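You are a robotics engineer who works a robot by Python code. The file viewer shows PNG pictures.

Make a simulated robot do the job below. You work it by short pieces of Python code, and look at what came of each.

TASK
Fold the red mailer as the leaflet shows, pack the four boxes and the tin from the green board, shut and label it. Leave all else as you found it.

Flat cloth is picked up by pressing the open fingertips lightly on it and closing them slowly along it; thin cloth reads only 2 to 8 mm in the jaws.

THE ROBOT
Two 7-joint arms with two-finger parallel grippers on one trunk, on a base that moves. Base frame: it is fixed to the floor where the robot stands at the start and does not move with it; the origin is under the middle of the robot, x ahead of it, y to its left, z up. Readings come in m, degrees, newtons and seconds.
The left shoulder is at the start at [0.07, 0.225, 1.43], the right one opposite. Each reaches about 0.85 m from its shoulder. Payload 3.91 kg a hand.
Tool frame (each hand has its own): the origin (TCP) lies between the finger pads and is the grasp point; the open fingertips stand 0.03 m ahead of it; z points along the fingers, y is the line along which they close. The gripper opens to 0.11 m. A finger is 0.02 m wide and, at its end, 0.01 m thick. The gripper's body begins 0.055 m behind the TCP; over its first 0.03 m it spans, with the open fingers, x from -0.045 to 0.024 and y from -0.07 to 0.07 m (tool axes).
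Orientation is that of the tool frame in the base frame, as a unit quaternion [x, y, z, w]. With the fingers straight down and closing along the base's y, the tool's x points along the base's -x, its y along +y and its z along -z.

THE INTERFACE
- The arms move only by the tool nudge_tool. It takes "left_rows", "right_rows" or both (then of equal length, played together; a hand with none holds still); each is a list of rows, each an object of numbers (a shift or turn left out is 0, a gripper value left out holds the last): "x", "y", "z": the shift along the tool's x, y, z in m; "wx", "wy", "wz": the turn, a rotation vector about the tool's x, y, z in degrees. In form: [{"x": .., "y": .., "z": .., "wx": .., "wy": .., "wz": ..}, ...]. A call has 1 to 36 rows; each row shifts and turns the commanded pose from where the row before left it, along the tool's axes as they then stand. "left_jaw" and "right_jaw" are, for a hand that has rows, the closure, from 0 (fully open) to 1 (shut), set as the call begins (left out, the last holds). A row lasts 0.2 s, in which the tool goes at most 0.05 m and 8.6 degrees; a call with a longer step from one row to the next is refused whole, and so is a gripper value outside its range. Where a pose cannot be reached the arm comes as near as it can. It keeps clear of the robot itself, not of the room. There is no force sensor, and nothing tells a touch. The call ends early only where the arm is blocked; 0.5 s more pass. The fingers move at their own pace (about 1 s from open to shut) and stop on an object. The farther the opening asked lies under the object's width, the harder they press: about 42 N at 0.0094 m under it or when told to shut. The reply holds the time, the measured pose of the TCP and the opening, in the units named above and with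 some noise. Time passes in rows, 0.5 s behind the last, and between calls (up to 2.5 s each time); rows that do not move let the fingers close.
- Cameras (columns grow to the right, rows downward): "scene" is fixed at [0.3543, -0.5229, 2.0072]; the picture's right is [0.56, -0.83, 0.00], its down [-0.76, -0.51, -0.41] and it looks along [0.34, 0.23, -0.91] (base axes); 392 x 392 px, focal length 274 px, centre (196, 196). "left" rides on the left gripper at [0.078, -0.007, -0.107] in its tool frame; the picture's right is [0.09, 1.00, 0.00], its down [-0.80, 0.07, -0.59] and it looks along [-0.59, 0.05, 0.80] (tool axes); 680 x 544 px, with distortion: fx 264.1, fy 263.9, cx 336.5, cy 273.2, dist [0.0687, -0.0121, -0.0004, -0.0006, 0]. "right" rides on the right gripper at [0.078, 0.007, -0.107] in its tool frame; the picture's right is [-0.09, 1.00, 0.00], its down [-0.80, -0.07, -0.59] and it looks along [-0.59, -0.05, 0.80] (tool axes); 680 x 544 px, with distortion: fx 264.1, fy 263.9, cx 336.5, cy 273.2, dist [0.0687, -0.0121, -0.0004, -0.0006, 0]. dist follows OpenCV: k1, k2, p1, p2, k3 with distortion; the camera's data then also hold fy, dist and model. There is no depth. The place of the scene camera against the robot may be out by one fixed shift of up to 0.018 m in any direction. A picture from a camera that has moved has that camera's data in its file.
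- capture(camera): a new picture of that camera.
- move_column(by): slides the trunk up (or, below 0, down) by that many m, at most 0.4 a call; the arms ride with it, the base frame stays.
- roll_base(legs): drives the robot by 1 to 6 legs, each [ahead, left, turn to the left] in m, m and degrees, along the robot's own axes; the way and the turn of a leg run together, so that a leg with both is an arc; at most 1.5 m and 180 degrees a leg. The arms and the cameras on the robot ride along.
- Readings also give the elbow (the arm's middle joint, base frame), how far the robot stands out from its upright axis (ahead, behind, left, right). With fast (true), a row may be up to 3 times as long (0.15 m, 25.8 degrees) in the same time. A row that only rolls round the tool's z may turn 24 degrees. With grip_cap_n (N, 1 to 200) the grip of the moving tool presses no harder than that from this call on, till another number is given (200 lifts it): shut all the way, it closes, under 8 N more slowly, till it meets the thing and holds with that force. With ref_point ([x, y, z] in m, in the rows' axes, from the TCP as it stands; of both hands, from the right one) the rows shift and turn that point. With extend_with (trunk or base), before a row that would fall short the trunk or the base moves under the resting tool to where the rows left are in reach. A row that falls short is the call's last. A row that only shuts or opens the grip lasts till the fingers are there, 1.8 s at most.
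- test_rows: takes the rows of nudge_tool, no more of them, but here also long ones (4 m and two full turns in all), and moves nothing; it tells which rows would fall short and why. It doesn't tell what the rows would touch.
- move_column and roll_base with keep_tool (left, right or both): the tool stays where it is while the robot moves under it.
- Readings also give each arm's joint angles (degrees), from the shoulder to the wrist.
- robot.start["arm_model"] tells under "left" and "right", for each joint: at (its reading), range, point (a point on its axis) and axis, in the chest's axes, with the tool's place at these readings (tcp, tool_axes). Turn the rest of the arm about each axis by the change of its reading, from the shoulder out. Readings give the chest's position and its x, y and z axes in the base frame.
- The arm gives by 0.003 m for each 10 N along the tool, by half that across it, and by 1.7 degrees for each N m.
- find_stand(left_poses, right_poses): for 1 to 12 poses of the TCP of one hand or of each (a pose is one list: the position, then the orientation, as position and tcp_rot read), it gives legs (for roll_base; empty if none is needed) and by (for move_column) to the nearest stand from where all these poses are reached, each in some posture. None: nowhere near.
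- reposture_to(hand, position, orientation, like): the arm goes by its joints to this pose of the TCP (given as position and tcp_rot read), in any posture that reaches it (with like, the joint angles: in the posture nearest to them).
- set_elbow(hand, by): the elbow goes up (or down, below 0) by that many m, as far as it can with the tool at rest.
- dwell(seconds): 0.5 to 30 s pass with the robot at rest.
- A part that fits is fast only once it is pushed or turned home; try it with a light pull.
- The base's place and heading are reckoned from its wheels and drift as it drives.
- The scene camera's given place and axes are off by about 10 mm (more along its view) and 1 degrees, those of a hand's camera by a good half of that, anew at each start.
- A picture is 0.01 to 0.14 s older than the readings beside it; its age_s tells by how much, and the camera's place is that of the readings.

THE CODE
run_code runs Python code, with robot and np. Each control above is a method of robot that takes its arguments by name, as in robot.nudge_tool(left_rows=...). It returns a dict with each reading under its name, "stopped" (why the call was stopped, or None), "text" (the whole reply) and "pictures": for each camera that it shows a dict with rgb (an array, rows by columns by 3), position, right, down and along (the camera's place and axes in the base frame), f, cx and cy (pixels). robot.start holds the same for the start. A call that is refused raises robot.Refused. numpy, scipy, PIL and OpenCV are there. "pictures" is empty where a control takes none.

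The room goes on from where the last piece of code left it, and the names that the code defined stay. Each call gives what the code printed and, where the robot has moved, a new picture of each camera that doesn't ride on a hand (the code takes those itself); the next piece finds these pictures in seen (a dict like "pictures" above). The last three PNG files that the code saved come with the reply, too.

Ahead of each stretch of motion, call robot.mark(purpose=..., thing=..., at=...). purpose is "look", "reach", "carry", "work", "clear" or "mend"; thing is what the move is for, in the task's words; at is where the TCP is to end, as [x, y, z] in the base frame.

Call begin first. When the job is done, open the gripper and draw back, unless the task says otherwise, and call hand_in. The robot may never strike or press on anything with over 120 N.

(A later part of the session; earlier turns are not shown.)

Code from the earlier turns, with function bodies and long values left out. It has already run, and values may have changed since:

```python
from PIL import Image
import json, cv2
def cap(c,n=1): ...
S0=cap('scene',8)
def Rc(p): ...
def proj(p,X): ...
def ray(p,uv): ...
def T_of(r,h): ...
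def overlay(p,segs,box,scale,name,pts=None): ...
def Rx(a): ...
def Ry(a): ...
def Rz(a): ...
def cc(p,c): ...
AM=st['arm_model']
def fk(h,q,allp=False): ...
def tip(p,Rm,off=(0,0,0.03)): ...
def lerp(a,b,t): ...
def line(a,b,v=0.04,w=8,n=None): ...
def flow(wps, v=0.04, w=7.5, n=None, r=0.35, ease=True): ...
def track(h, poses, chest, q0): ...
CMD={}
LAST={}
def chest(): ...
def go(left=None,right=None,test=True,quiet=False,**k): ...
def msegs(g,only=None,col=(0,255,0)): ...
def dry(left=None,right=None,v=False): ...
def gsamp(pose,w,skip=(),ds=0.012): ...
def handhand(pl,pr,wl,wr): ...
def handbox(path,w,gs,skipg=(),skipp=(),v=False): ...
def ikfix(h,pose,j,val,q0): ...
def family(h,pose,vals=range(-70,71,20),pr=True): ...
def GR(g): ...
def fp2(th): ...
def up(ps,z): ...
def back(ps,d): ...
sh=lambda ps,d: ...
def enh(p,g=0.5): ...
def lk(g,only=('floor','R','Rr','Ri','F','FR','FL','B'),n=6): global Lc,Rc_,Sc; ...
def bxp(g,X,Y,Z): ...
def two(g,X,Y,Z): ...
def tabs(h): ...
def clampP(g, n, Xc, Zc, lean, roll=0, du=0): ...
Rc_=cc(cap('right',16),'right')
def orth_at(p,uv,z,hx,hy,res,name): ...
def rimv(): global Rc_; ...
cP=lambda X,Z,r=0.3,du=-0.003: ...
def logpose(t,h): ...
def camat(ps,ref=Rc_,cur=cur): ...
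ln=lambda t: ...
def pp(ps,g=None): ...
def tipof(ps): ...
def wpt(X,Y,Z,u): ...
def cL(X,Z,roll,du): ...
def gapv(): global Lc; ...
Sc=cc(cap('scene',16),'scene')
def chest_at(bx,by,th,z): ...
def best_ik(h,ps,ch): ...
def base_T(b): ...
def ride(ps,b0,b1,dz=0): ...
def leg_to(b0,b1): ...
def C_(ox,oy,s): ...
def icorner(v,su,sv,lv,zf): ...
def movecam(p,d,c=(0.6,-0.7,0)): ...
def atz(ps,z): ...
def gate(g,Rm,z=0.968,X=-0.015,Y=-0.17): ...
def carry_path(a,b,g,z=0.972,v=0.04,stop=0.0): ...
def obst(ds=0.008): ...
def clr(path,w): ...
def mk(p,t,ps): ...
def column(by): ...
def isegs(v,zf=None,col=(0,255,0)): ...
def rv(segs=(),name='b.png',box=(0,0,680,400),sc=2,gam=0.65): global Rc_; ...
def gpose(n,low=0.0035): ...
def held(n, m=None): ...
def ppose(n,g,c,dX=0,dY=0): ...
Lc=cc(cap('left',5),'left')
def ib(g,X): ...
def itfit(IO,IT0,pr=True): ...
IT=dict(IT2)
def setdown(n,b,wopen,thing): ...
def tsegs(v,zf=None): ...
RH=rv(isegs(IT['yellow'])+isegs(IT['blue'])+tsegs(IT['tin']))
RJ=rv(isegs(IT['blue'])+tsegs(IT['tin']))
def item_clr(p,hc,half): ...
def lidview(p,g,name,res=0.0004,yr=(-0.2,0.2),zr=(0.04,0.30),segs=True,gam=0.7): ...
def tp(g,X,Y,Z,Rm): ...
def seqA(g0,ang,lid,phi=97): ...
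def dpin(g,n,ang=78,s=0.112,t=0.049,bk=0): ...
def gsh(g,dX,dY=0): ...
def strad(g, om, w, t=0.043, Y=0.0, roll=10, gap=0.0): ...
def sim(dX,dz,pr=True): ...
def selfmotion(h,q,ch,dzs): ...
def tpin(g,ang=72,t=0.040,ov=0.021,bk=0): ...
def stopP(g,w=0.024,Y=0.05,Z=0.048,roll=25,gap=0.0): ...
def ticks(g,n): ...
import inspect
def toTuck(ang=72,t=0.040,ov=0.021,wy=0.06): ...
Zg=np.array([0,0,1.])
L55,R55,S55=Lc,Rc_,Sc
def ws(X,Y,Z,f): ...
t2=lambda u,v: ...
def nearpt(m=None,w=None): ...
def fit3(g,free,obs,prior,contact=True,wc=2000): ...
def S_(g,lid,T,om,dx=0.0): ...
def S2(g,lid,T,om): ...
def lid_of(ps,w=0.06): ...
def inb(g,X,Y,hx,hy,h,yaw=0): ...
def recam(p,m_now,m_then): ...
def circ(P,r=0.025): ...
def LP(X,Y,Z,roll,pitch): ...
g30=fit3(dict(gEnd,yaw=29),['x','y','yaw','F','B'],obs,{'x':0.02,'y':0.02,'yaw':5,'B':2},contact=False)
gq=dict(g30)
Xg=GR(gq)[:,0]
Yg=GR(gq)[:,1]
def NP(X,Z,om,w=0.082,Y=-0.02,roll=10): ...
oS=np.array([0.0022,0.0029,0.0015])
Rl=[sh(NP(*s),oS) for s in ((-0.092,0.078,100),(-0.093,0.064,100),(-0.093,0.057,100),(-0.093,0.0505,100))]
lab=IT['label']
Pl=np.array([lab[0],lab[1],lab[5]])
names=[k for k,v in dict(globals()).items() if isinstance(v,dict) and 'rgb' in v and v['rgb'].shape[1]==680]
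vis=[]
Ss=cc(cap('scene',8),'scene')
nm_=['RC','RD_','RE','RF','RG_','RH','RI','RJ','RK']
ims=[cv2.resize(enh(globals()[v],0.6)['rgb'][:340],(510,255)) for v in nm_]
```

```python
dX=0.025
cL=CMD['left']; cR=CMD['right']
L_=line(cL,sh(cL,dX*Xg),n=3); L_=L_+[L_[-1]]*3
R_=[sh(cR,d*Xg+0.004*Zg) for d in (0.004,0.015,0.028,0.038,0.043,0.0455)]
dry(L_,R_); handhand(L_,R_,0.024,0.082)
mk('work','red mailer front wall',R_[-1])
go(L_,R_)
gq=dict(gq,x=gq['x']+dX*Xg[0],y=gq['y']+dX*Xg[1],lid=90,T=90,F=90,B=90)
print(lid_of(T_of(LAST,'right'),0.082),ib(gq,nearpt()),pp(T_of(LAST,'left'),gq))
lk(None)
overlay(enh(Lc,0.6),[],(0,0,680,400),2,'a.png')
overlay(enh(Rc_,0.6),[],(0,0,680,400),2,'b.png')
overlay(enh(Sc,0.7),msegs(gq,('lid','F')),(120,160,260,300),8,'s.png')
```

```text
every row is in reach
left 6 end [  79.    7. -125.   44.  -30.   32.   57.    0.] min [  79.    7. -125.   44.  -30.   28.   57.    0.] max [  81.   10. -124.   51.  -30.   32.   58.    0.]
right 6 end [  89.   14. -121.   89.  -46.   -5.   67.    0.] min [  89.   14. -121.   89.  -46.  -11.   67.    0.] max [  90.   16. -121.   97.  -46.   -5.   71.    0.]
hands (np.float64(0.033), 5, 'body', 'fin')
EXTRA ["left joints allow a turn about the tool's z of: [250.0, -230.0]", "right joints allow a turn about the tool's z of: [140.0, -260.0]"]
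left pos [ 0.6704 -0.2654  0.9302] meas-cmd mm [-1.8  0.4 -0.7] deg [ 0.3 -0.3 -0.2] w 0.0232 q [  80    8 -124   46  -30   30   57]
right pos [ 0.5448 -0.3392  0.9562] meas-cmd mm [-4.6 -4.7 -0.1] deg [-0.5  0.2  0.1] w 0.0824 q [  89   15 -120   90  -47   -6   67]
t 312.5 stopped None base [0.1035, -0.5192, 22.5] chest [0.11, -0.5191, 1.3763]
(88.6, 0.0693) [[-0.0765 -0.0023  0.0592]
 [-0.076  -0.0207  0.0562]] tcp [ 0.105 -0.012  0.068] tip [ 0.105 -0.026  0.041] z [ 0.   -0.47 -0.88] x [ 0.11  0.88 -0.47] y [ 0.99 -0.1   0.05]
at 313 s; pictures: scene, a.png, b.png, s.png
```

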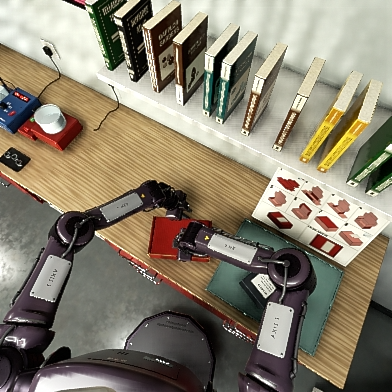

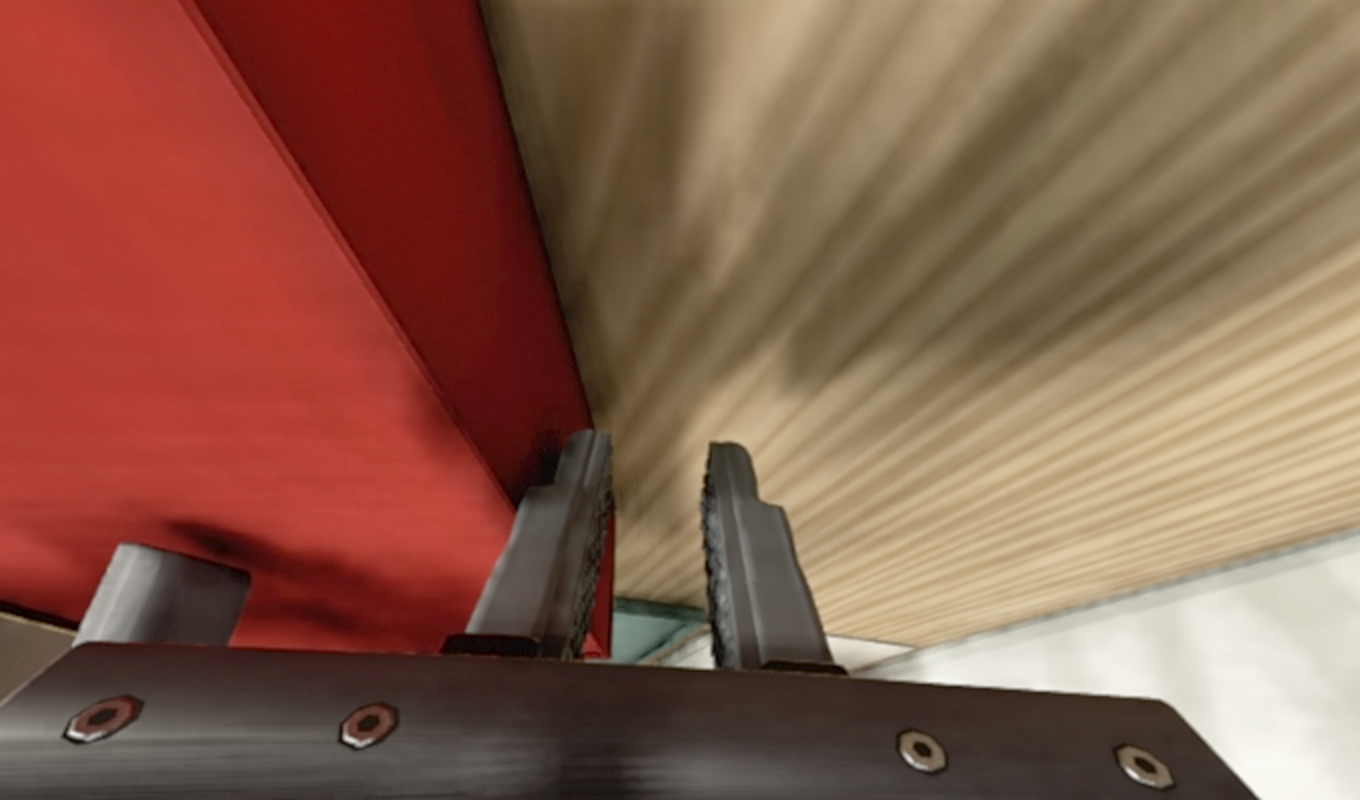

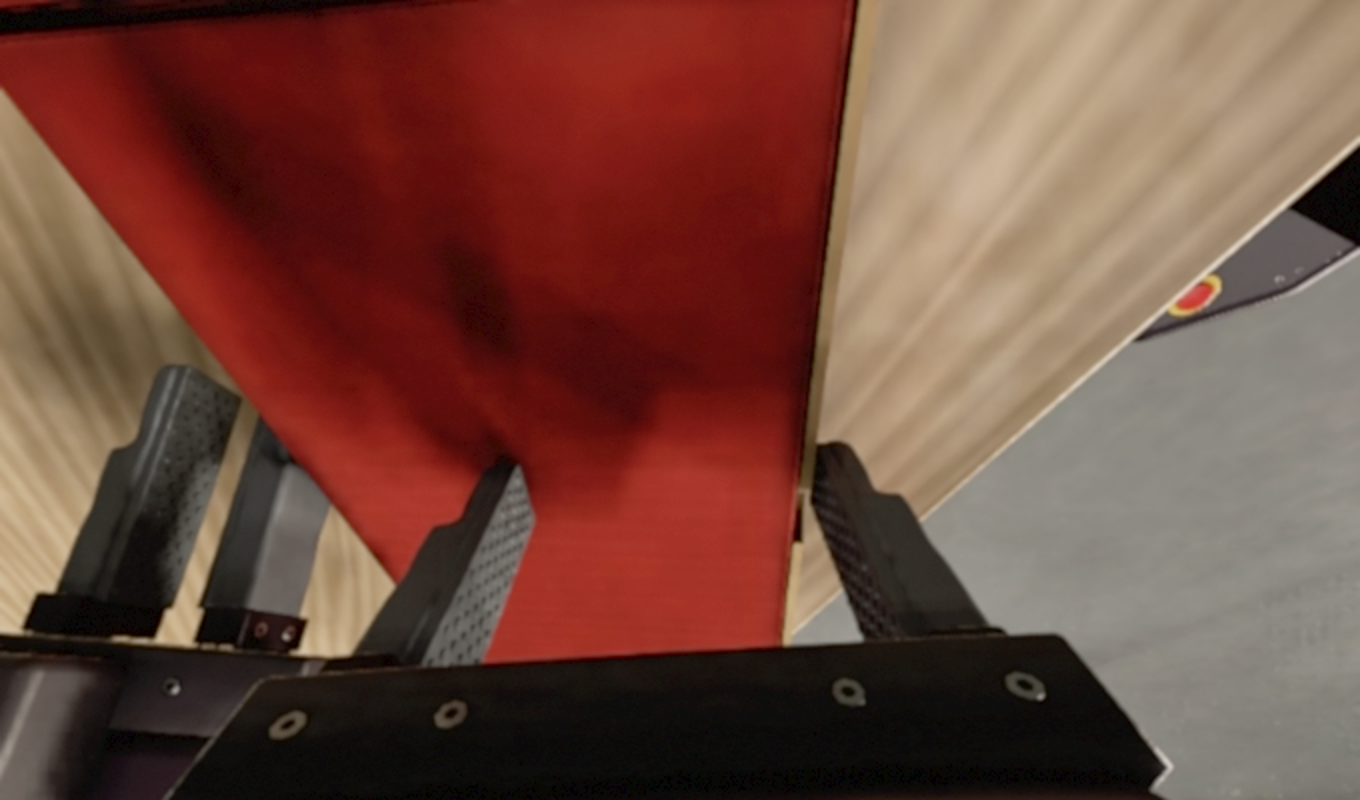

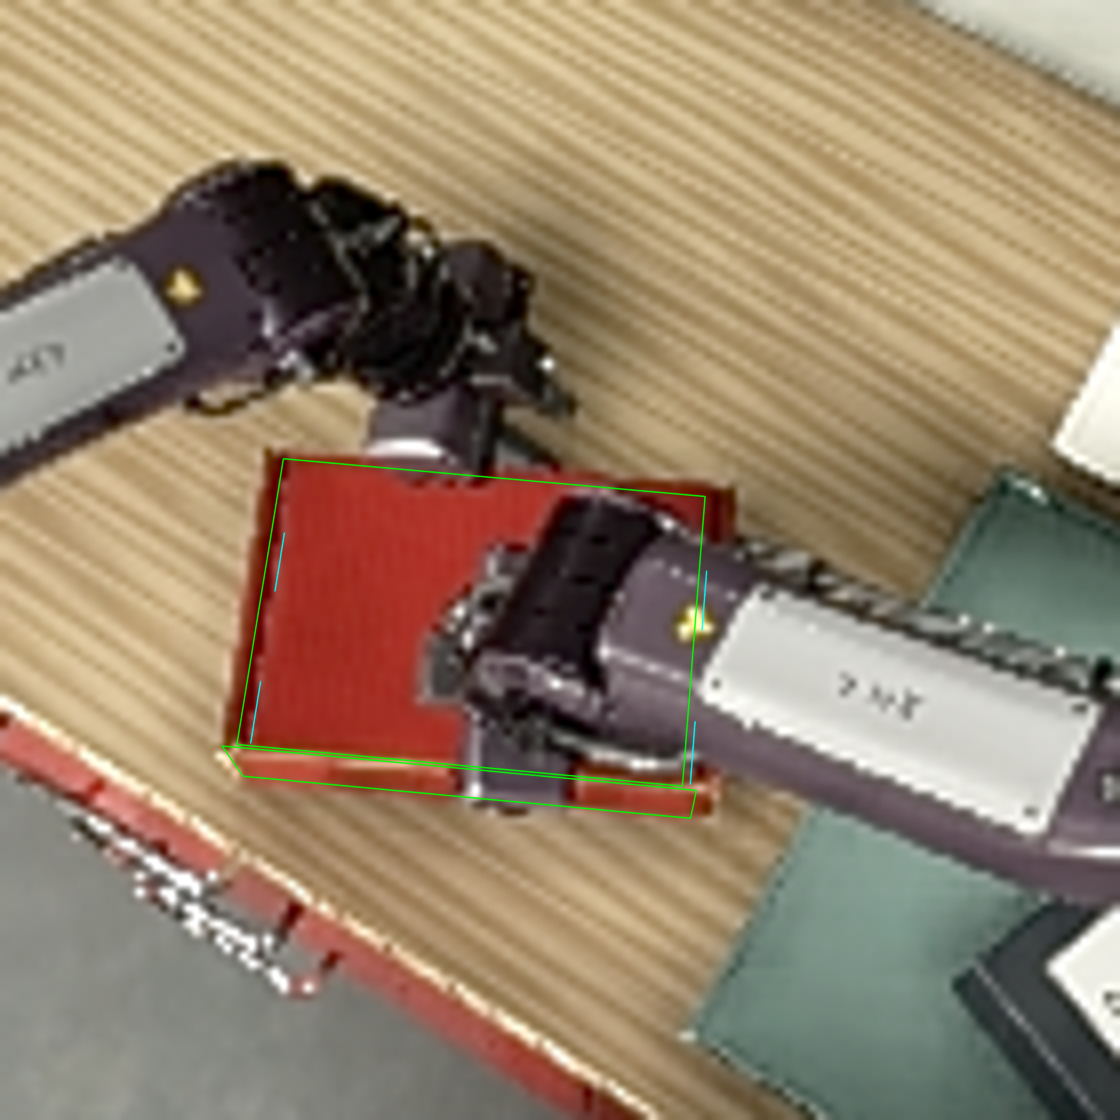

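```python
lab=IT['label']; LHU,LHV=0.057,0.0385
LF=(np.array([lab[0],lab[1],0.9395]),Rz(lab[2]))
def grel(cam=1,pitch=0,dl=0,u=0.044,ov=0.016):
    z=Rz(dl)@np.array([0,np.cos(np.radians(pitch)),-np.sin(np.radians(pitch))]); x=cam*(Rz(dl)@np.array([1.,0,0])); M=np.c_[x,np.cross(z,x),z]
    return (np.array([u,-LHV+ov,0])-0.03*z,M)
def comp(F,r): return (F[0]+F[1]@r[0],F[1]@r[1])
def LT_(g,X=0,Y=-0.02,h=0.0,slope=9,yaw=0):
    M=GR(g)@Rz(yaw)@Ry(-slope); e=bxp(g,X,Y,0.0685+h)+GR(g)@Rz(yaw)@np.array([-LHU,0,0.0005])
    return (e+M@np.array([LHU,0,0]),M)
def fam(h,pose,step=14):
    out=family(h,pose,range(-84,85,step),False)
    for q in out:
        cp_,cR=chest(); P=fk(h,q,True)[2]@cR.T+cp_; print('   ',q.round(0),'elbow',P[3].round(2),'j5',P[4].round(2))
    return out
for cam in (1,-1):
    r=grel(cam); print('cam',cam,'pick'); fam('right',comp(LF,r),28); print('place'); fam('right',comp(LT_(gq),r),28)
```

```text
cam 1 pick
    [  15.   46.  -22.   29.  -84.   69. -121.] elbow [ 0.4  -0.87  1.18] j5 [ 0.61 -0.95  1.  ]
    [ -1.  50. -14.  50. -56.  69. -93.] elbow [ 0.36 -0.91  1.18] j5 [ 0.58 -0.94  1.01]
    [ -8.  53. -18.  59. -28.  71. -70.] elbow [ 0.34 -0.93  1.19] j5 [ 0.56 -0.93  1.01]
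    [ -9.  56. -27.  62.   0.  71. -49.] elbow [ 0.34 -0.93  1.2 ] j5 [ 0.54 -0.92  0.99]
    [ -4.  57. -41.  59.  28.  71. -27.] elbow [ 0.35 -0.93  1.2 ] j5 [ 0.52 -0.92  0.97]
    [  5.  55. -58.  50.  56.  69.  -4.] elbow [ 0.37 -0.91  1.19] j5 [ 0.51 -0.92  0.94]
    [ 13.  45. -68.  29.  84.  69.  23.] elbow [ 0.39 -0.87  1.16] j5 [ 0.52 -0.92  0.91]
place
cam -1 pick
    [ 15.  46. -22.  30. -84.  69.  59.] elbow [ 0.4  -0.87  1.18] j5 [ 0.61 -0.95  1.  ]
    [ -1.  50. -14.  50. -56.  69.  87.] elbow [ 0.36 -0.91  1.18] j5 [ 0.58 -0.94  1.01]
    [ -8.  53. -18.  59. -28.  71. 110.] elbow [ 0.34 -0.93  1.19] j5 [ 0.56 -0.93  1.01]
    [ -9.  56. -27.  62.   0.  71. 131.] elbow [ 0.34 -0.93  1.2 ] j5 [ 0.54 -0.92  0.99]
    [ -4.  57. -41.  59.  28.  71. 153.] elbow [ 0.35 -0.93  1.2 ] j5 [ 0.52 -0.92  0.97]
    [  13.   45.  -68.   30.   84.   69. -157.] elbow [ 0.39 -0.87  1.16] j5 [ 0.52 -0.92  0.91]
place
at 313 s; pictures: none, as the robot has not moved
```

```python
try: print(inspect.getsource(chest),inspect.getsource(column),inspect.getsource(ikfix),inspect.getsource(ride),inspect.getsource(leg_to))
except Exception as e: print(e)
def famc(h,pose,dz=0,dxy=(0,0),step=28):
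    ps=sh(pose,[-dxy[0],-dxy[1],-dz]); out=family(h,ps,range(-84,85,step),False)
    for q in out:
        cp_,cR=chest(); P=fk(h,q,True)[2]@cR.T+cp_+[dxy[0],dxy[1],dz]; print('   ',q.round(0),'elbow',P[3].round(2),'j5',P[4].round(2))
    return out
r=grel(-1)
for dz in (-0.06,-0.12,-0.18):
    print('dz',dz,'pick'); famc('right',comp(LF,r),dz); print('place'); famc('right',comp(LT_(gq),r),dz)
```

```text
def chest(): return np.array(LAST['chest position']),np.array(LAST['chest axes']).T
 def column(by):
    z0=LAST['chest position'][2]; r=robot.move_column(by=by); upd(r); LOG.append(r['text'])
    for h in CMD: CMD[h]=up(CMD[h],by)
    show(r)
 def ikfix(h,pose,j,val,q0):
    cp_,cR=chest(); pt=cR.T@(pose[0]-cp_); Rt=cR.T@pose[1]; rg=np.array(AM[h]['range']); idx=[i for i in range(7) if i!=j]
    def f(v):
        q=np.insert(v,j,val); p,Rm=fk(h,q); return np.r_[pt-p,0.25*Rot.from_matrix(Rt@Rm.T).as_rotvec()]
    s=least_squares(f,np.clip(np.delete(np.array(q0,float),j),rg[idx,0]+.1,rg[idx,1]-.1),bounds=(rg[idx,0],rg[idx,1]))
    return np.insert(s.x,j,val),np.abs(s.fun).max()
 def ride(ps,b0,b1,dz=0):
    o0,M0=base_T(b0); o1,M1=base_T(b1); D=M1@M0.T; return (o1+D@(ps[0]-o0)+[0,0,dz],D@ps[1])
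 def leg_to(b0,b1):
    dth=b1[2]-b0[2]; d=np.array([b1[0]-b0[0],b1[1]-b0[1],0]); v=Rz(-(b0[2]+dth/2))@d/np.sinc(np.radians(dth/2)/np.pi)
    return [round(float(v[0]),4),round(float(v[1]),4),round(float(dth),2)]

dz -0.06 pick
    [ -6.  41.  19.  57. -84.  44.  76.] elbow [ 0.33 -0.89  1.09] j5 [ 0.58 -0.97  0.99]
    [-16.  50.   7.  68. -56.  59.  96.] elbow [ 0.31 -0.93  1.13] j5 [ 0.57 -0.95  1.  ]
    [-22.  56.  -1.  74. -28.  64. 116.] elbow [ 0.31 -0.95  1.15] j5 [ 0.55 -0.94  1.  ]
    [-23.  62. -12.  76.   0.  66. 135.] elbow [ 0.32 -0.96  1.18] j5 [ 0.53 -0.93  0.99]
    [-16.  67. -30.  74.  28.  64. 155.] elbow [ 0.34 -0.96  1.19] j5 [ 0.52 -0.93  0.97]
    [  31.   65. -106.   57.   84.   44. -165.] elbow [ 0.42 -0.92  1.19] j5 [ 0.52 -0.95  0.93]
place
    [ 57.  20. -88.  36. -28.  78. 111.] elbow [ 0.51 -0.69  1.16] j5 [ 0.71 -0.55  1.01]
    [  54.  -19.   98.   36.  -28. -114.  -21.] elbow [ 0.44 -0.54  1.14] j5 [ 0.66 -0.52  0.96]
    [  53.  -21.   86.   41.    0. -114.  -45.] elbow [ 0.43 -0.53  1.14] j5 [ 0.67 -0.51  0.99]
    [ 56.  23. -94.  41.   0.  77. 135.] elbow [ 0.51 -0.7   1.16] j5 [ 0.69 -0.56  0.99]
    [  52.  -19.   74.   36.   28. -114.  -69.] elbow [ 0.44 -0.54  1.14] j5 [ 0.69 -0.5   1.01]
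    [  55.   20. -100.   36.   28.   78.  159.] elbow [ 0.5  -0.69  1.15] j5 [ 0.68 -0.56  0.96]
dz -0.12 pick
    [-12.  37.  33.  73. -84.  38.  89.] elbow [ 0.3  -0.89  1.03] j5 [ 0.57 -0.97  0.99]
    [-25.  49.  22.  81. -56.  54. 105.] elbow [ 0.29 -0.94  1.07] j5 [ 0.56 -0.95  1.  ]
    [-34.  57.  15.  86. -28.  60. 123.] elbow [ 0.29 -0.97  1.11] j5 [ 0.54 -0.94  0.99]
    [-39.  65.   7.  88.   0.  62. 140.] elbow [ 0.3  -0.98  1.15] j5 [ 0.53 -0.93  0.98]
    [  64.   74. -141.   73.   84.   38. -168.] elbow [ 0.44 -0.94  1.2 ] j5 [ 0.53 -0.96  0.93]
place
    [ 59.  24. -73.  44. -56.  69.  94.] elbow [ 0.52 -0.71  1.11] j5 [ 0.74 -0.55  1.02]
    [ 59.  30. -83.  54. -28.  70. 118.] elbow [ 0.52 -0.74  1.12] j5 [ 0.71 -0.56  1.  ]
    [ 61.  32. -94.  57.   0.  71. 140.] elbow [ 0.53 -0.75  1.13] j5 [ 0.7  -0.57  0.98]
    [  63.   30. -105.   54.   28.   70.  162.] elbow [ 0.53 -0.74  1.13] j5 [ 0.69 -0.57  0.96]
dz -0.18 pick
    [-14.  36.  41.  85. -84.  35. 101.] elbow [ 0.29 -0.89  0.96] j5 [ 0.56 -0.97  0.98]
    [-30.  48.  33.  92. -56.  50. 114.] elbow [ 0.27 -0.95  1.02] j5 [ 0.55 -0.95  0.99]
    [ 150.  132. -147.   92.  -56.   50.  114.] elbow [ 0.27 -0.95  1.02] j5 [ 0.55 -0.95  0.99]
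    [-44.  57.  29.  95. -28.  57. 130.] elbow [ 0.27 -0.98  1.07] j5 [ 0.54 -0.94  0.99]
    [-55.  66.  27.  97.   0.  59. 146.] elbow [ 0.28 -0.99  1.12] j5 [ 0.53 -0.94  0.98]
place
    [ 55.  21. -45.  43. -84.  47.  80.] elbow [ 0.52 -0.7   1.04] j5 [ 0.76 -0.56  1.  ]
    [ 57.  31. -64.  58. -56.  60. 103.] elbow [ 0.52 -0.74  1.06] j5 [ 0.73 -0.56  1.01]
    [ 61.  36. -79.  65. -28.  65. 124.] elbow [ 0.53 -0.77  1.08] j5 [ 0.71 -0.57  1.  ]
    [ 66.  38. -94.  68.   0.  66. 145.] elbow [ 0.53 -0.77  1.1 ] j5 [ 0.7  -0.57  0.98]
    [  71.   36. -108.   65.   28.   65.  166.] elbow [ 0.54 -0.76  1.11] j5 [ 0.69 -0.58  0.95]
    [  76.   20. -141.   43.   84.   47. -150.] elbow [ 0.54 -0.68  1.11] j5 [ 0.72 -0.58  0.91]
at 313 s; pictures: none, as the robot has not moved
```

```python
overlay(enh(RH,0.9),[],(270,230,450,340),7,'a.png')
overlay(enh(RJ,0.9),[],(120,230,330,345),6,'b.png')
overlay(enh(RH,0.9),[],(510,240,680,350),7,'s.png')
```

```text
at 313 s; pictures: a.png, b.png, s.png
```

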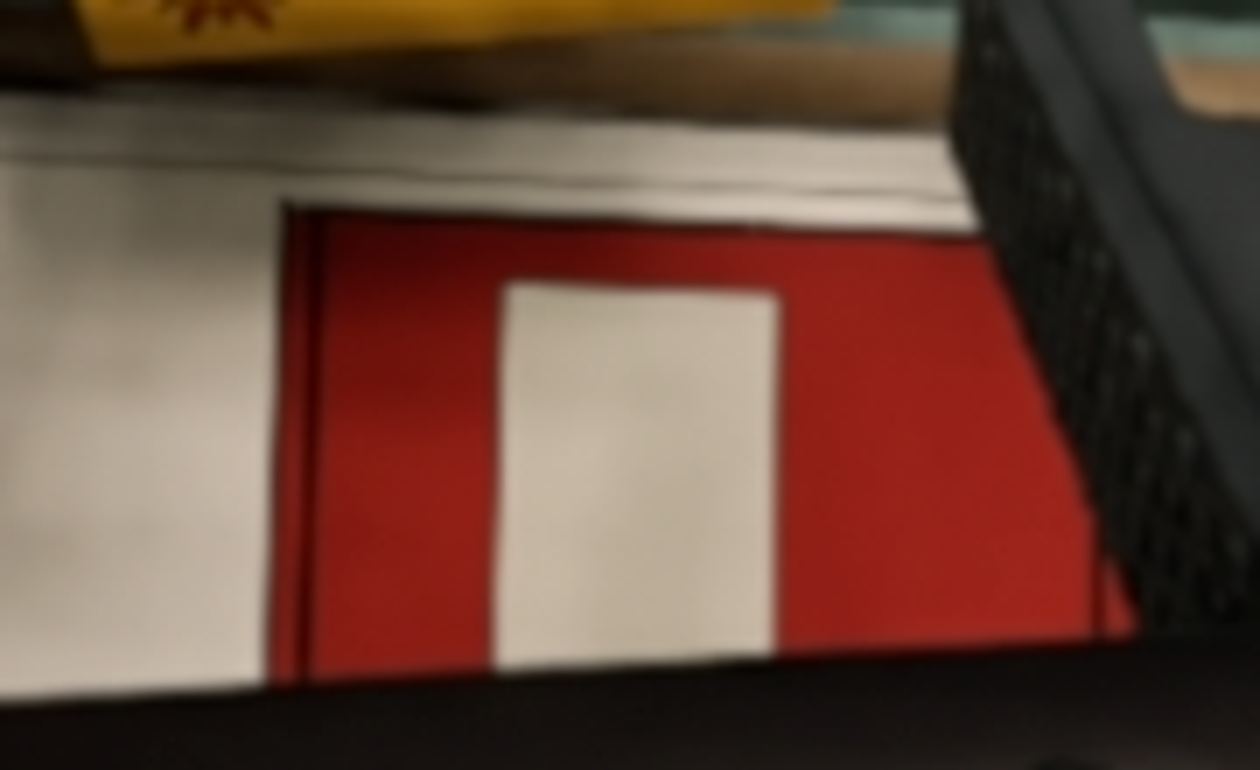

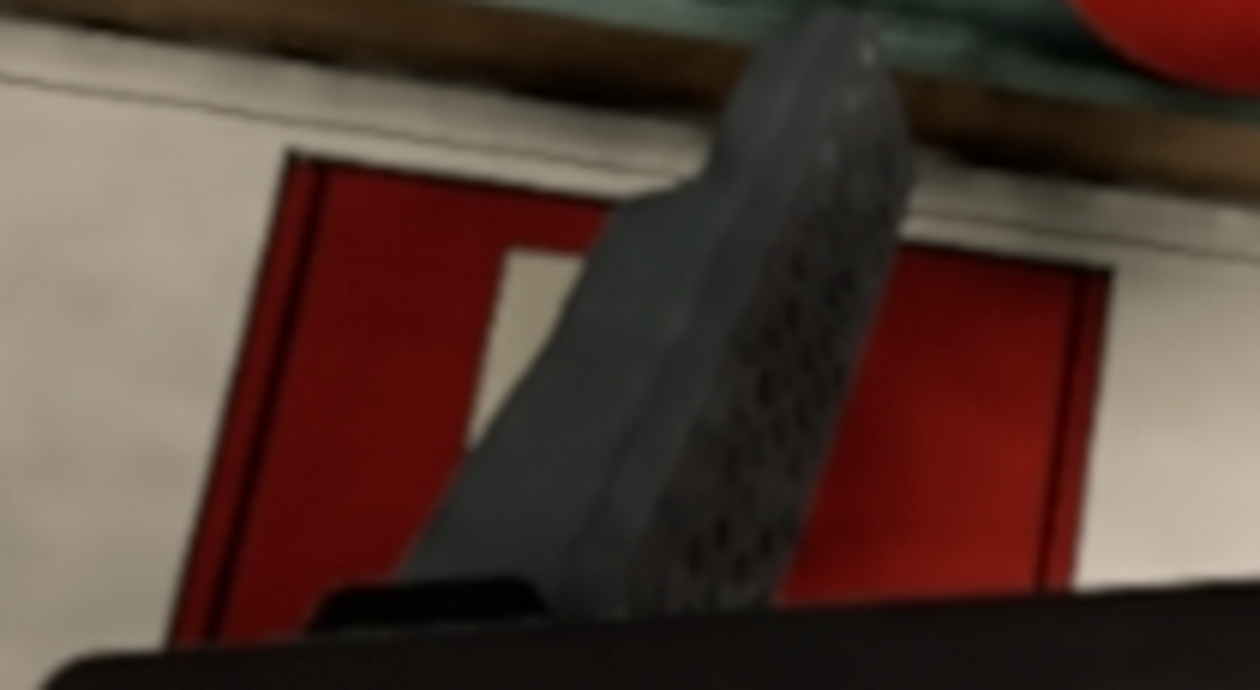

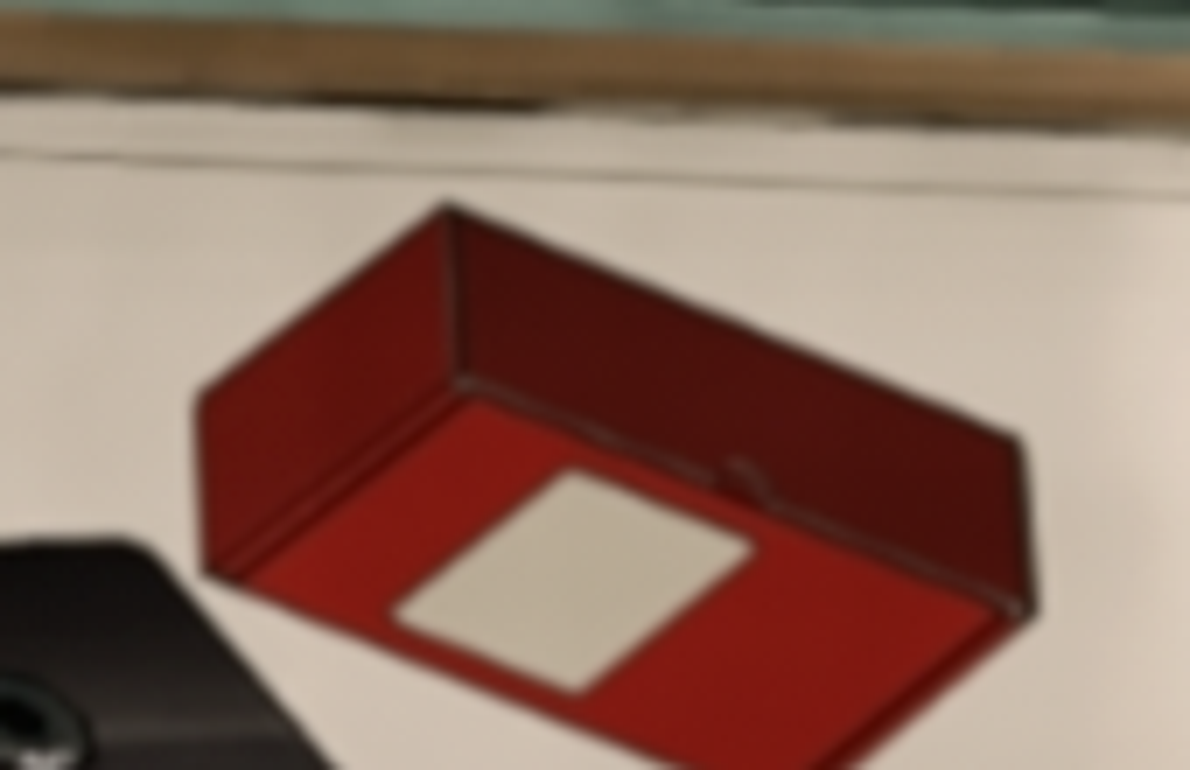

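```python
overlay(enh(RH,0.9),[],(520,260,680,370),7,'s.png')
def und(p,pts):
    v=ray(p,np.array(pts)); c=v@Rc(p).T; return c[:,:2]/c[:,2:]
c7=C_(510,240,7)
# back-left corner from the two edge lines
def isect(a,b,c,d):
    h=lambda q:np.r_[q,1]; x=np.cross(np.cross(h(a),h(b)),np.cross(h(c),h(d))); return x[:2]/x[2]
U=und(RH,[c7(*q) for q in ((457,378),(1036,615),(203,572),(672,768),(850,768))])
bl=isect(U[2],U[3],U[1],U[4])
Hm=cv2.getPerspectiveTransform(np.float32([U[0],U[1],U[2],bl]),np.float32([[-0.077,-0.1195],[-0.077,0.1195],[0.077,-0.1195],[0.077,0.1195]]))
Q=cv2.perspectiveTransform(np.float32([und(RH,[c7(*q) for q in ((575,467),(757,548),(578,697),(388,612),(745,492))])]),Hm)[0]
print(Q.round(4),'centre',Q[:4].mean(0).round(4))
# scene pictures, FROM ABOVE panel
ims=np.mean([cap('scene',8)['rgb'].astype(float) for _ in range(1)],0)
c9=C_(245,160,9)
Hs=cv2.getPerspectiveTransform(np.float32([c9(*q) for q in ((582,758),(795,875),(657,667),(885,783))]),np.float32([[-0.077,0.1195],[-0.077,-0.1195],[0.077,0.1195],[0.077,-0.1195]]))
Q=cv2.perspectiveTransform(np.float32([[c9(*q) for q in ((685,795),(753,835),(812,765),(742,728))]]),Hs)[0]; print(Q.round(4),Q.mean(0).round(4))
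overlay(enh(L55,0.9),[],(330,25,430,100),12,'a.png')
```

```text
[[-0.0557 -0.0558]
 [-0.0524  0.0214]
 [ 0.0611  0.0236]
 [ 0.0582 -0.056 ]
 [-0.079  -0.0011]] centre [ 0.0028 -0.0167]
[[-0.054   0.0132]
 [-0.0575 -0.0634]
 [ 0.0561 -0.0588]
 [ 0.0572  0.0151]] [ 0.0004 -0.0235]
at 313 s; pictures: s.png, a.png
```

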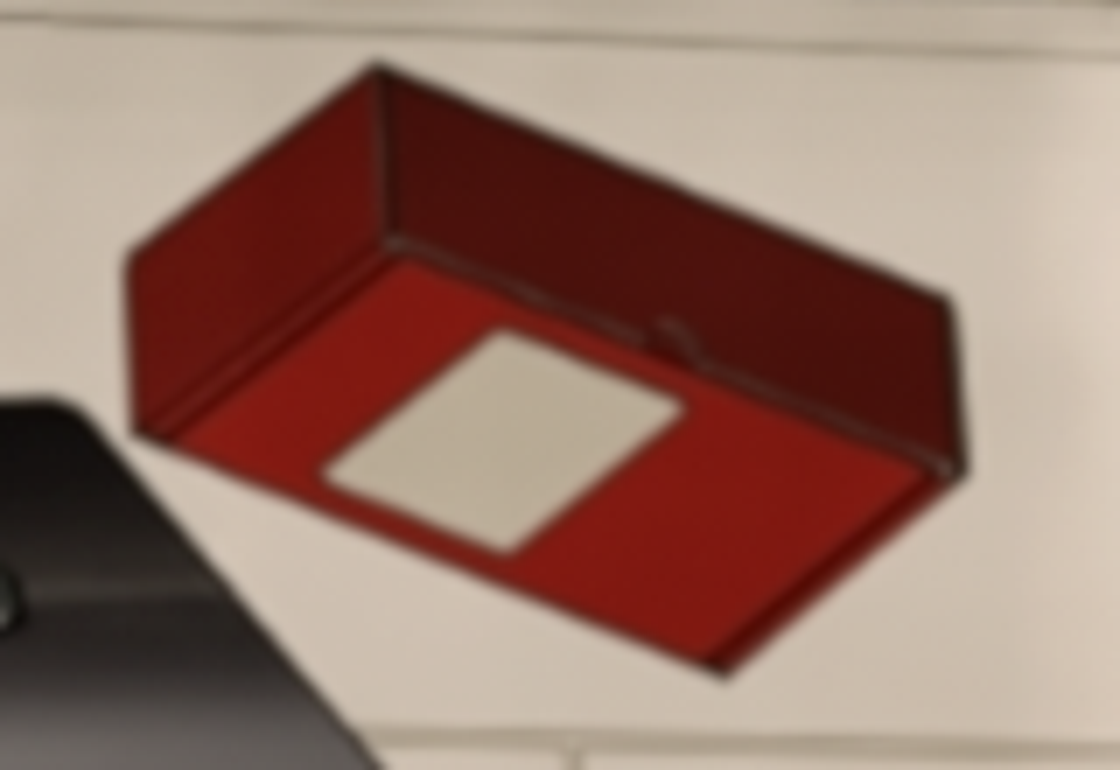

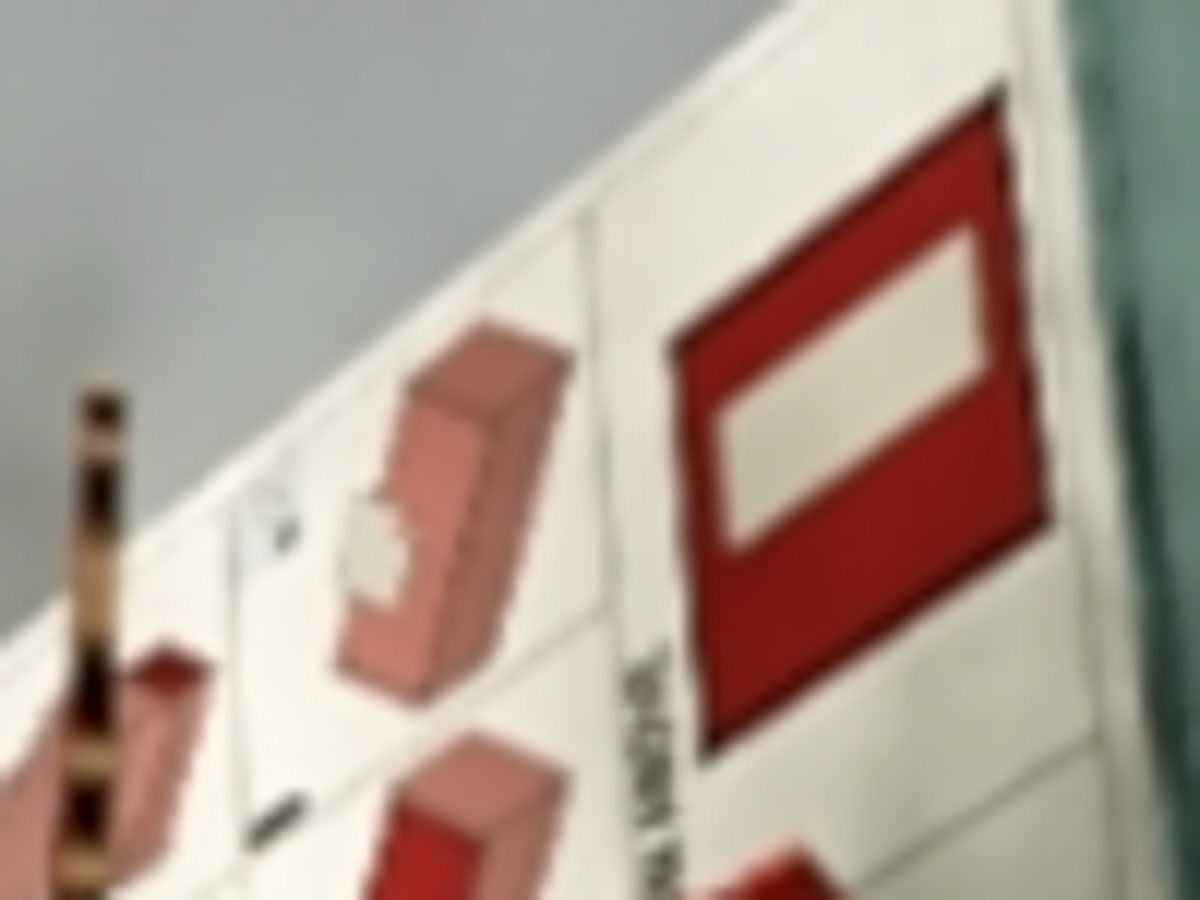

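```python
TX,TY=0.0015,-0.017
gC=dict(gq,DL=88,DR=88)
DZ=-0.10
r=grel(-1,pitch=0,ov=0.014)
pick=comp(LF,r); pre=back(pick,0.045); preH=up(pre,-DZ)
cR=CMD['right']; cL=CMD['left']
w1=sh(cR,-0.012*Xg+0.012*Zg); w2=sh(lerp(cR,preH,0.12),-0.02*Xg+0.075*Zg); w3=up(lerp(cR,preH,0.6),0.08)
RA_=flow([cR,w1,w2,w3,preH],v=0.045,w=8,r=0.45)
def LPz(X,Y,Z,roll=10,pitch=0): return tip(bxp(gC,X,Y,Z),GR(gC)@Rx(-roll)@Ry(-pitch)@np.c_[[0,1,0],[1,0,0],[0,0,-1]])
hovL=LPz(TX-0.055,TY+0.01,0.0685+0.05,12,0); hovH=up(hovL,-DZ)
l1=sh(cL,0.012*Xg+0.02*Zg); l2=sh(lerp(cL,hovH,0.35),0.04*Xg+0.04*Zg)
LA_=flow([cL,l1,l2,hovH],v=0.045,w=8,r=0.45,n=len(RA_)-1); LA_=[cL]+LA_
print(len(RA_),len(LA_))
handbox(RA_,0.082,gC); handbox(LA_,0.024,gC); clr(RA_,0.082); clr(line(preH,pre,n=5)+line(pre,pick,n=3),0.03)
handhand(LA_,RA_,0.024,0.082)
dry(LA_,RA_)
qR=track('right',RA_,chest(),LAST['right_joint angles']); print(qR.round(0)); qL=track('left',LA_,chest(),LAST['left_joint angles'])
ch2=(chest()[0]+[0,0,DZ],chest()[1])
plc=comp(LT_(gC,TX,TY,0,13),r)
LFp=(LF[0]+LF[1]@np.array([-LHU+0.02,0,0])+LF[1]@Ry(-13)@np.array([LHU,0,0]),LF[1]@Ry(-13)); peel=comp(LFp,r)
carry=flow([peel,up(peel,0.045),up(lerp(peel,plc,0.5),0.06),up(plc,0.03),plc],v=0.045,w=7)
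q2=track('right',line(pre,pick,n=2)+line(pick,peel,n=3)+carry,ch2,qR[-1][:7]); print(q2.round(0))
q3=track('left',[hovL,LPz(TX-0.055,TY,0.0685,12),LPz(TX+0.05,TY,0.0685,12)],ch2,qL[-1][:7]); print(q3.round(0))
handbox(carry,0.002,gC); clr(carry,0.002)
```

```text
20 20
box (0.015, 0, 'tip', 'F') table (0.103, 0, 'fin')
box (0.006, 0, 'fin', 'lid') table (0.063, 0, 'fin')
obst (np.float64(0.054), 19, 'tip')
obst (np.float64(0.009), 5, 'tip')
hands (np.float64(0.044), 0, 'body', 'fin')
every row is in reach
left 20 end [ 108.   23. -114.  102.  -58.   14.   88.    0.] min [  79.    7. -125.   43.  -58.   14.   57.    0.] max [ 108.   23. -114.  102.  -30.   33.   88.    0.]
right 20 end [-30.  73. -21.  76.  45.  66. 170.   0.] min [ -30.   18. -123.   76.  -47.   -6.   69.    0.] max [ 94.  89. -21. 111.  62.  66. 172.   0.]
[[  91.   18. -119.   94.  -47.   -6.   69.    0.]
 [  93.   28. -117.  102.  -47.   -3.   72.    0.]
 [  94.   37. -115.  106.  -45.    1.   73.    0.]
 [  94.   45. -114.  109.  -43.    5.   74.    0.]
 [  93.   52. -114.  110.  -41.   10.   75.    0.]
 [  92.   59. -114.  111.  -39.   15.   76.    0.]
 [  91.   65. -113.  111.  -36.   20.   77.    0.]
 [  90.   70. -113.  110.  -34.   25.   79.    0.]
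 [  88.   75. -113.  109.  -31.   31.   81.    0.]
 [  86.   79. -113.  108.  -28.   36.   85.    0.]
 [  84.   83. -113.  106.  -23.   42.   89.    0.]
 [  81.   86. -114.  104.  -18.   47.   95.    0.]
 [  78.   88. -115.  102.  -10.   52.  102.    0.]
 [  75.   89. -117.   99.    1.   56.  112.    0.]
 [  71.   89. -120.   95.   17.   59.  125.    0.]
 [  66.   87. -123.   90.   38.   59.  143.    0.]
 [  57.   83. -123.   82.   60.   57.  164.    0.]
 [  14.   81.  -77.   77.   62.   59.  172.    0.]
 [ -30.   75.  -23.   78.   45.   65.  167.    0.]
 [ -30.   73.  -21.   76.   45.   66.  170.    0.]]
[[-27.  73. -24.  79.  42.  63. 167.   0.]
 [-23.  74. -27.  81.  38.  60. 164.   0.]
 [-23.  75. -27.  81.  39.  60. 161.   0.]
 [-22.  76. -27.  81.  40.  60. 159.   0.]
 [-22.  76. -27.  81.  41.  59. 156.   0.]
 [-27.  81. -24.  84.  47.  56. 161.   0.]
 [-25.  84. -24.  89.  43.  55. 159.   0.]
 [-17.  82. -25.  92.  28.  57. 150.   0.]
 [ -6.  78. -29.  94.  11.  58. 140.   0.]
 [  7.  73. -35.  93.  -4.  57. 132.   0.]
 [ 19.  68. -43.  91. -15.  57. 125.   0.]
 [ 30.  61. -50.  87. -23.  57. 120.   0.]
 [ 39.  55. -57.  81. -29.  57. 116.   0.]
 [ 47.  47. -64.  74. -33.  59. 113.   0.]
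 [ 54.  39. -71.  65. -36.  63. 110.   0.]
 [ 59.  29. -79.  53. -36.  69. 108.   0.]
 [ 58.  27. -81.  49. -35.  71. 107.   0.]]
[[ 108.   23. -114.  102.  -58.   14.   88.    0.]
 [ 102.   19. -116.   98.  -54.    9.   86.    0.]
 [ 100.   11. -120.   72.  -54.   22.   73.    0.]]
box (0.004, 11, 'car', 'R') table (0.036, 11, 'body')
obst (np.float64(0.014), 2, 'body')
at 313 s; pictures: scene
```

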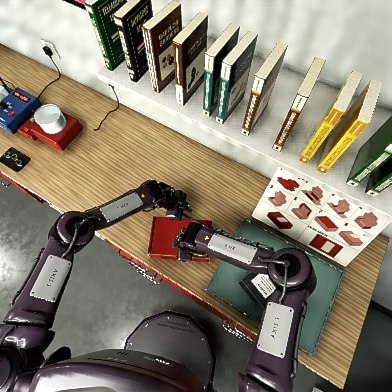

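```python
def planR(cam,f2=0.12,f3=0.6,rot3=None,h3=0.08,pr=True,DZ=-0.10,q0=None):
    r=grel(cam,pitch=0,ov=0.014); pick=comp(LF,r); pre=back(pick,0.045); preH=up(pre,-DZ)
    w1=sh(cR,-0.012*Xg+0.012*Zg); w2=sh(lerp(cR,preH,f2),-0.02*Xg+0.06*Zg); w3=up(lerp(cR,preH,f3),h3)
    if rot3 is not None: w3=(w3[0],lerp(cR,preH,rot3)[1])
    P=flow([cR,w1,w2,w3,preH],v=0.045,w=8,r=0.45)
    qR=track('right',P,chest(),q0 if q0 is not None else LAST['right_joint angles'])
    ch2=(chest()[0]+[0,0,DZ],chest()[1])
    plc=comp(LT_(gC,TX,TY,0,13),r); peel=comp(LFp,r)
    carry=flow([peel,up(peel,0.045),up(lerp(peel,plc,0.5),0.06),up(plc,0.03),plc],v=0.045,w=7)
    q2=track('right',line(pre,pick,n=2)+line(pick,peel,n=3)+carry,ch2,qR[-1][:7])
    Q=np.vstack([qR,q2]); print('cam',cam,rot3,len(P),'maxstep',np.abs(np.diff(Q[:,:7],axis=0)).max(0).round(0),'pre',qR[-1].round(0),'place',q2[-1].round(0))
    if pr: print(Q.round(0))
    return P,pick,pre,preH,peel,plc,carry,r
for cam in (1,-1):
    for rot3 in (0.3,0.6,0.9): planR(cam,rot3=rot3,h3=0.045,pr=False)
_=planR(1,h3=0.045)
```

```text
cam 1 0.3 15 maxstep [31. 14. 33. 19. 36. 11. 18.] pre [ 21.  75. -92.  64.  84.  51.  16.   0.] place [ 61.  30. -98.  53.  10.  72. -38.   0.]
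cam 1 0.6 13 maxstep [31. 13. 40. 22. 32. 14. 21.] pre [ 21.  75. -92.  64.  84.  51.  16.   0.] place [ 61.  30. -97.  53.   9.  72. -38.   0.]
cam 1 0.9 15 maxstep [26. 10. 27. 13. 14. 12. 17.] pre [ 21.  75. -92.  64.  84.  51.  16.   0.] place [ 61.  30. -98.  53.  10.  72. -37.   0.]
cam -1 0.3 21 maxstep [40. 11. 47. 12. 23.  7. 20.] pre [-29.  73. -24.  76.  48.  65. 172.   0.] place [ 58.  27. -82.  49. -34.  71. 107.   0.]
cam -1 0.6 20 maxstep [44. 10. 56. 12. 21.  7. 18.] pre [-32.  72. -18.  77.  42.  66. 168.   0.] place [ 58.  27. -81.  49. -35.  71. 106.   0.]
cam -1 0.9 22 maxstep [55.  9. 72. 12. 26. 13. 13.] pre [-36.  71. -12.  78.  35.  67. 163.   0.] place [ 58.  27. -81.  48. -36.  71. 106.   0.]
cam 1 None 13 maxstep [31. 13. 40. 22. 32. 14. 21.] pre [ 21.  75. -92.  64.  84.  51.  16.   0.] place [ 61.  30. -97.  53.   9.  72. -38.   0.]
[[  91.   17. -120.   95.  -47.   -8.   68.    0.]
 [  96.   26. -121.  107.  -44.  -14.   66.    0.]
 [  99.   38. -125.  116.  -38.  -20.   57.    0.]
 [ 101.   50. -130.  123.  -27.  -24.   42.    0.]
 [ 102.   64. -136.  127.  -15.  -23.   23.    0.]
 [ 102.   77. -142.  127.   -6.  -16.    5.    0.]
 [ 103.   88. -145.  126.   -0.   -5.   -9.    0.]
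 [ 102.   96. -146.  121.    3.    8.  -19.    0.]
 [ 101.  100. -147.  115.    8.   21.  -24.    0.]
 [  94.   98. -147.  107.   22.   34.  -22.    0.]
 [  80.   88. -147.   93.   52.   41.   -8.    0.]
 [  52.   77. -131.   71.   84.   41.   13.    0.]
 [  21.   75.  -92.   64.   84.   51.   16.    0.]
 [  24.   76.  -94.   69.   77.   50.   11.    0.]
 [  28.   76.  -95.   73.   71.   49.    6.    0.]
 [  29.   77.  -95.   73.   71.   49.    2.    0.]
 [  30.   78.  -95.   73.   70.   50.   -2.    0.]
 [  31.   79.  -95.   74.   70.   50.   -5.    0.]
 [  34.   84.  -96.   80.   66.   50.   -7.    0.]
 [  39.   86.  -95.   87.   55.   52.  -14.    0.]
 [  43.   85.  -94.   90.   45.   54.  -20.    0.]
 [  47.   82.  -93.   92.   36.   55.  -25.    0.]
 [  51.   78.  -93.   92.   28.   55.  -29.    0.]
 [  54.   72.  -93.   91.   21.   56.  -32.    0.]
 [  57.   66.  -94.   87.   17.   57.  -34.    0.]
 [  60.   58.  -95.   83.   14.   59.  -36.    0.]
 [  62.   50.  -96.   76.   11.   61.  -36.    0.]
 [  63.   41.  -97.   68.    9.   65.  -37.    0.]
 [  62.   32.  -98.   57.    9.   70.  -37.    0.]
 [  61.   30.  -97.   53.    9.   72.  -38.    0.]]
at 313 s; pictures: none, as the robot has not moved
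```

```python
def jpath(h,q0,q1,n=16):
    cp_,cR_=chest(); out=[]
    for f in np.linspace(0,1,n+1):
        q=np.array(q0[:7])*(1-f)+np.array(q1[:7])*f; p_,M=fk(h,q); out.append((cR_@p_+cp_,cR_@M))
    return out
DZ=-0.10
upR=sh(cR,-0.015*Xg-0.02*Yg+0.085*Zg)
RA_=flow([cR,sh(cR,-0.012*Xg+0.015*Zg),upR],v=0.04,w=8,r=0.45)
qU=track('right',RA_,chest(),LAST['right_joint angles'])[-1]; print(len(RA_),qU.round(0))
for cam in (1,-1):
    r=grel(cam,pitch=0,ov=0.014); pick=comp(LF,r); pre=back(pick,0.045); preH=up(pre,-DZ)
    for q1 in family('right',preH,(-40,-14,14,40),False):
        J=jpath('right',qU,q1)
        low=min(gsamp(p_,0.082)[0][:,2].min() for p_ in J); dev=max(np.linalg.norm(np.cross(p_[0]-upR[0],(preH[0]-upR[0])/np.linalg.norm(preH[0]-upR[0]))) for p_ in J)
        print(cam,q1.round(0),'dq',np.abs(q1-qU[:7]).max().round(0),'sum',np.abs(q1-qU[:7]).sum().round(0),'lowest',round(low,3),'dev',round(dev,3),'xmax',round(max(gsamp(p_,0.082)[0][:,0].max() for p_ in J),3),'zmin tcp',round(min(p_[0][2] for p_ in J),3),end=' ')
        clr(J,0.082)
```

```text
4 [  99.   22. -116.  101.  -54.   -3.   72.    0.]
1 [-34.  57.  16.  78. -40.  67. -69.] dq 141.0 sum 548.0 lowest 0.943 dev 0.071 xmax 0.718 zmin tcp 1.019 obst (np.float64(0.003), 12, 'cam')
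1 [-40.  61.  11.  81. -14.  69. -51.] dq 139.0 sum 560.0 lowest 0.928 dev 0.071 xmax 0.713 zmin tcp 1.013 obst (np.float64(-0.008), 12, 'cam')
1 [-41.  67.   2.  81.  14.  69. -32.] dq 140.0 sum 566.0 lowest 0.916 dev 0.063 xmax 0.712 zmin tcp 1.009 obst (np.float64(-0.016), 11, 'cam')
1 [-34.  72. -16.  78.  40.  67. -14.] dq 133.0 sum 555.0 lowest 0.907 dev 0.078 xmax 0.718 zmin tcp 1.005 obst (np.float64(-0.02), 11, 'cam')
-1 [-34.  57.  16.  78. -40.  67. 111.] dq 133.0 sum 446.0 lowest 0.958 dev 0.071 xmax 0.68 zmin tcp 1.019 obst (np.float64(0.018), 13, 'car')
-1 [-40.  61.  11.  81. -14.  69. 129.] dq 139.0 sum 495.0 lowest 0.951 dev 0.071 xmax 0.672 zmin tcp 1.013 obst (np.float64(0.011), 13, 'car')
-1 [-41.  67.   2.  81.  14.  69. 148.] dq 140.0 sum 540.0 lowest 0.947 dev 0.063 xmax 0.677 zmin tcp 1.009 obst (np.float64(0.006), 13, 'car')
at 313 s; pictures: none, as the robot has not moved
```

```python
mk('clear','red mailer',sh(cR,-0.015*Xg+0.11*Zg))
go([sh(cL,0.008*Xg+0.012*Zg),sh(cL,0.012*Xg+0.04*Zg)],[sh(cR,-0.012*Xg+0.010*Zg),sh(cR,-0.016*Xg+0.04*Zg)])
lk(None)
overlay(enh(Lc,0.6),[],(0,0,680,400),2,'a.png')
overlay(enh(Rc_,0.6),[],(0,0,680,400),2,'b.png')
overlay(enh(Sc,0.7),[],(120,160,260,300),8,'s.png')
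```

```text
EXTRA ["left joints allow a turn about the tool's z of: [250.0, -220.0]", "right joints allow a turn about the tool's z of: [120.0, -260.0]"]
left pos [ 0.68   -0.2637  0.9705] meas-cmd mm [-2.7 -3.7 -0.4] deg [ 0.2 -0.1 -0.3] w 0.0237 q [  84    9 -123   49  -34   32   57]
right pos [ 0.5329 -0.3454  0.9948] meas-cmd mm [-2.5 -3.2 -1.5] deg [ 0.  -0.2 -0.1] w 0.0817 q [  93   17 -118   98  -50   -7   71]
t 314.1 stopped None base [0.1035, -0.5192, 22.5] chest [0.1094, -0.5178, 1.379]
at 314 s; pictures: scene, a.png, b.png, s.png
```

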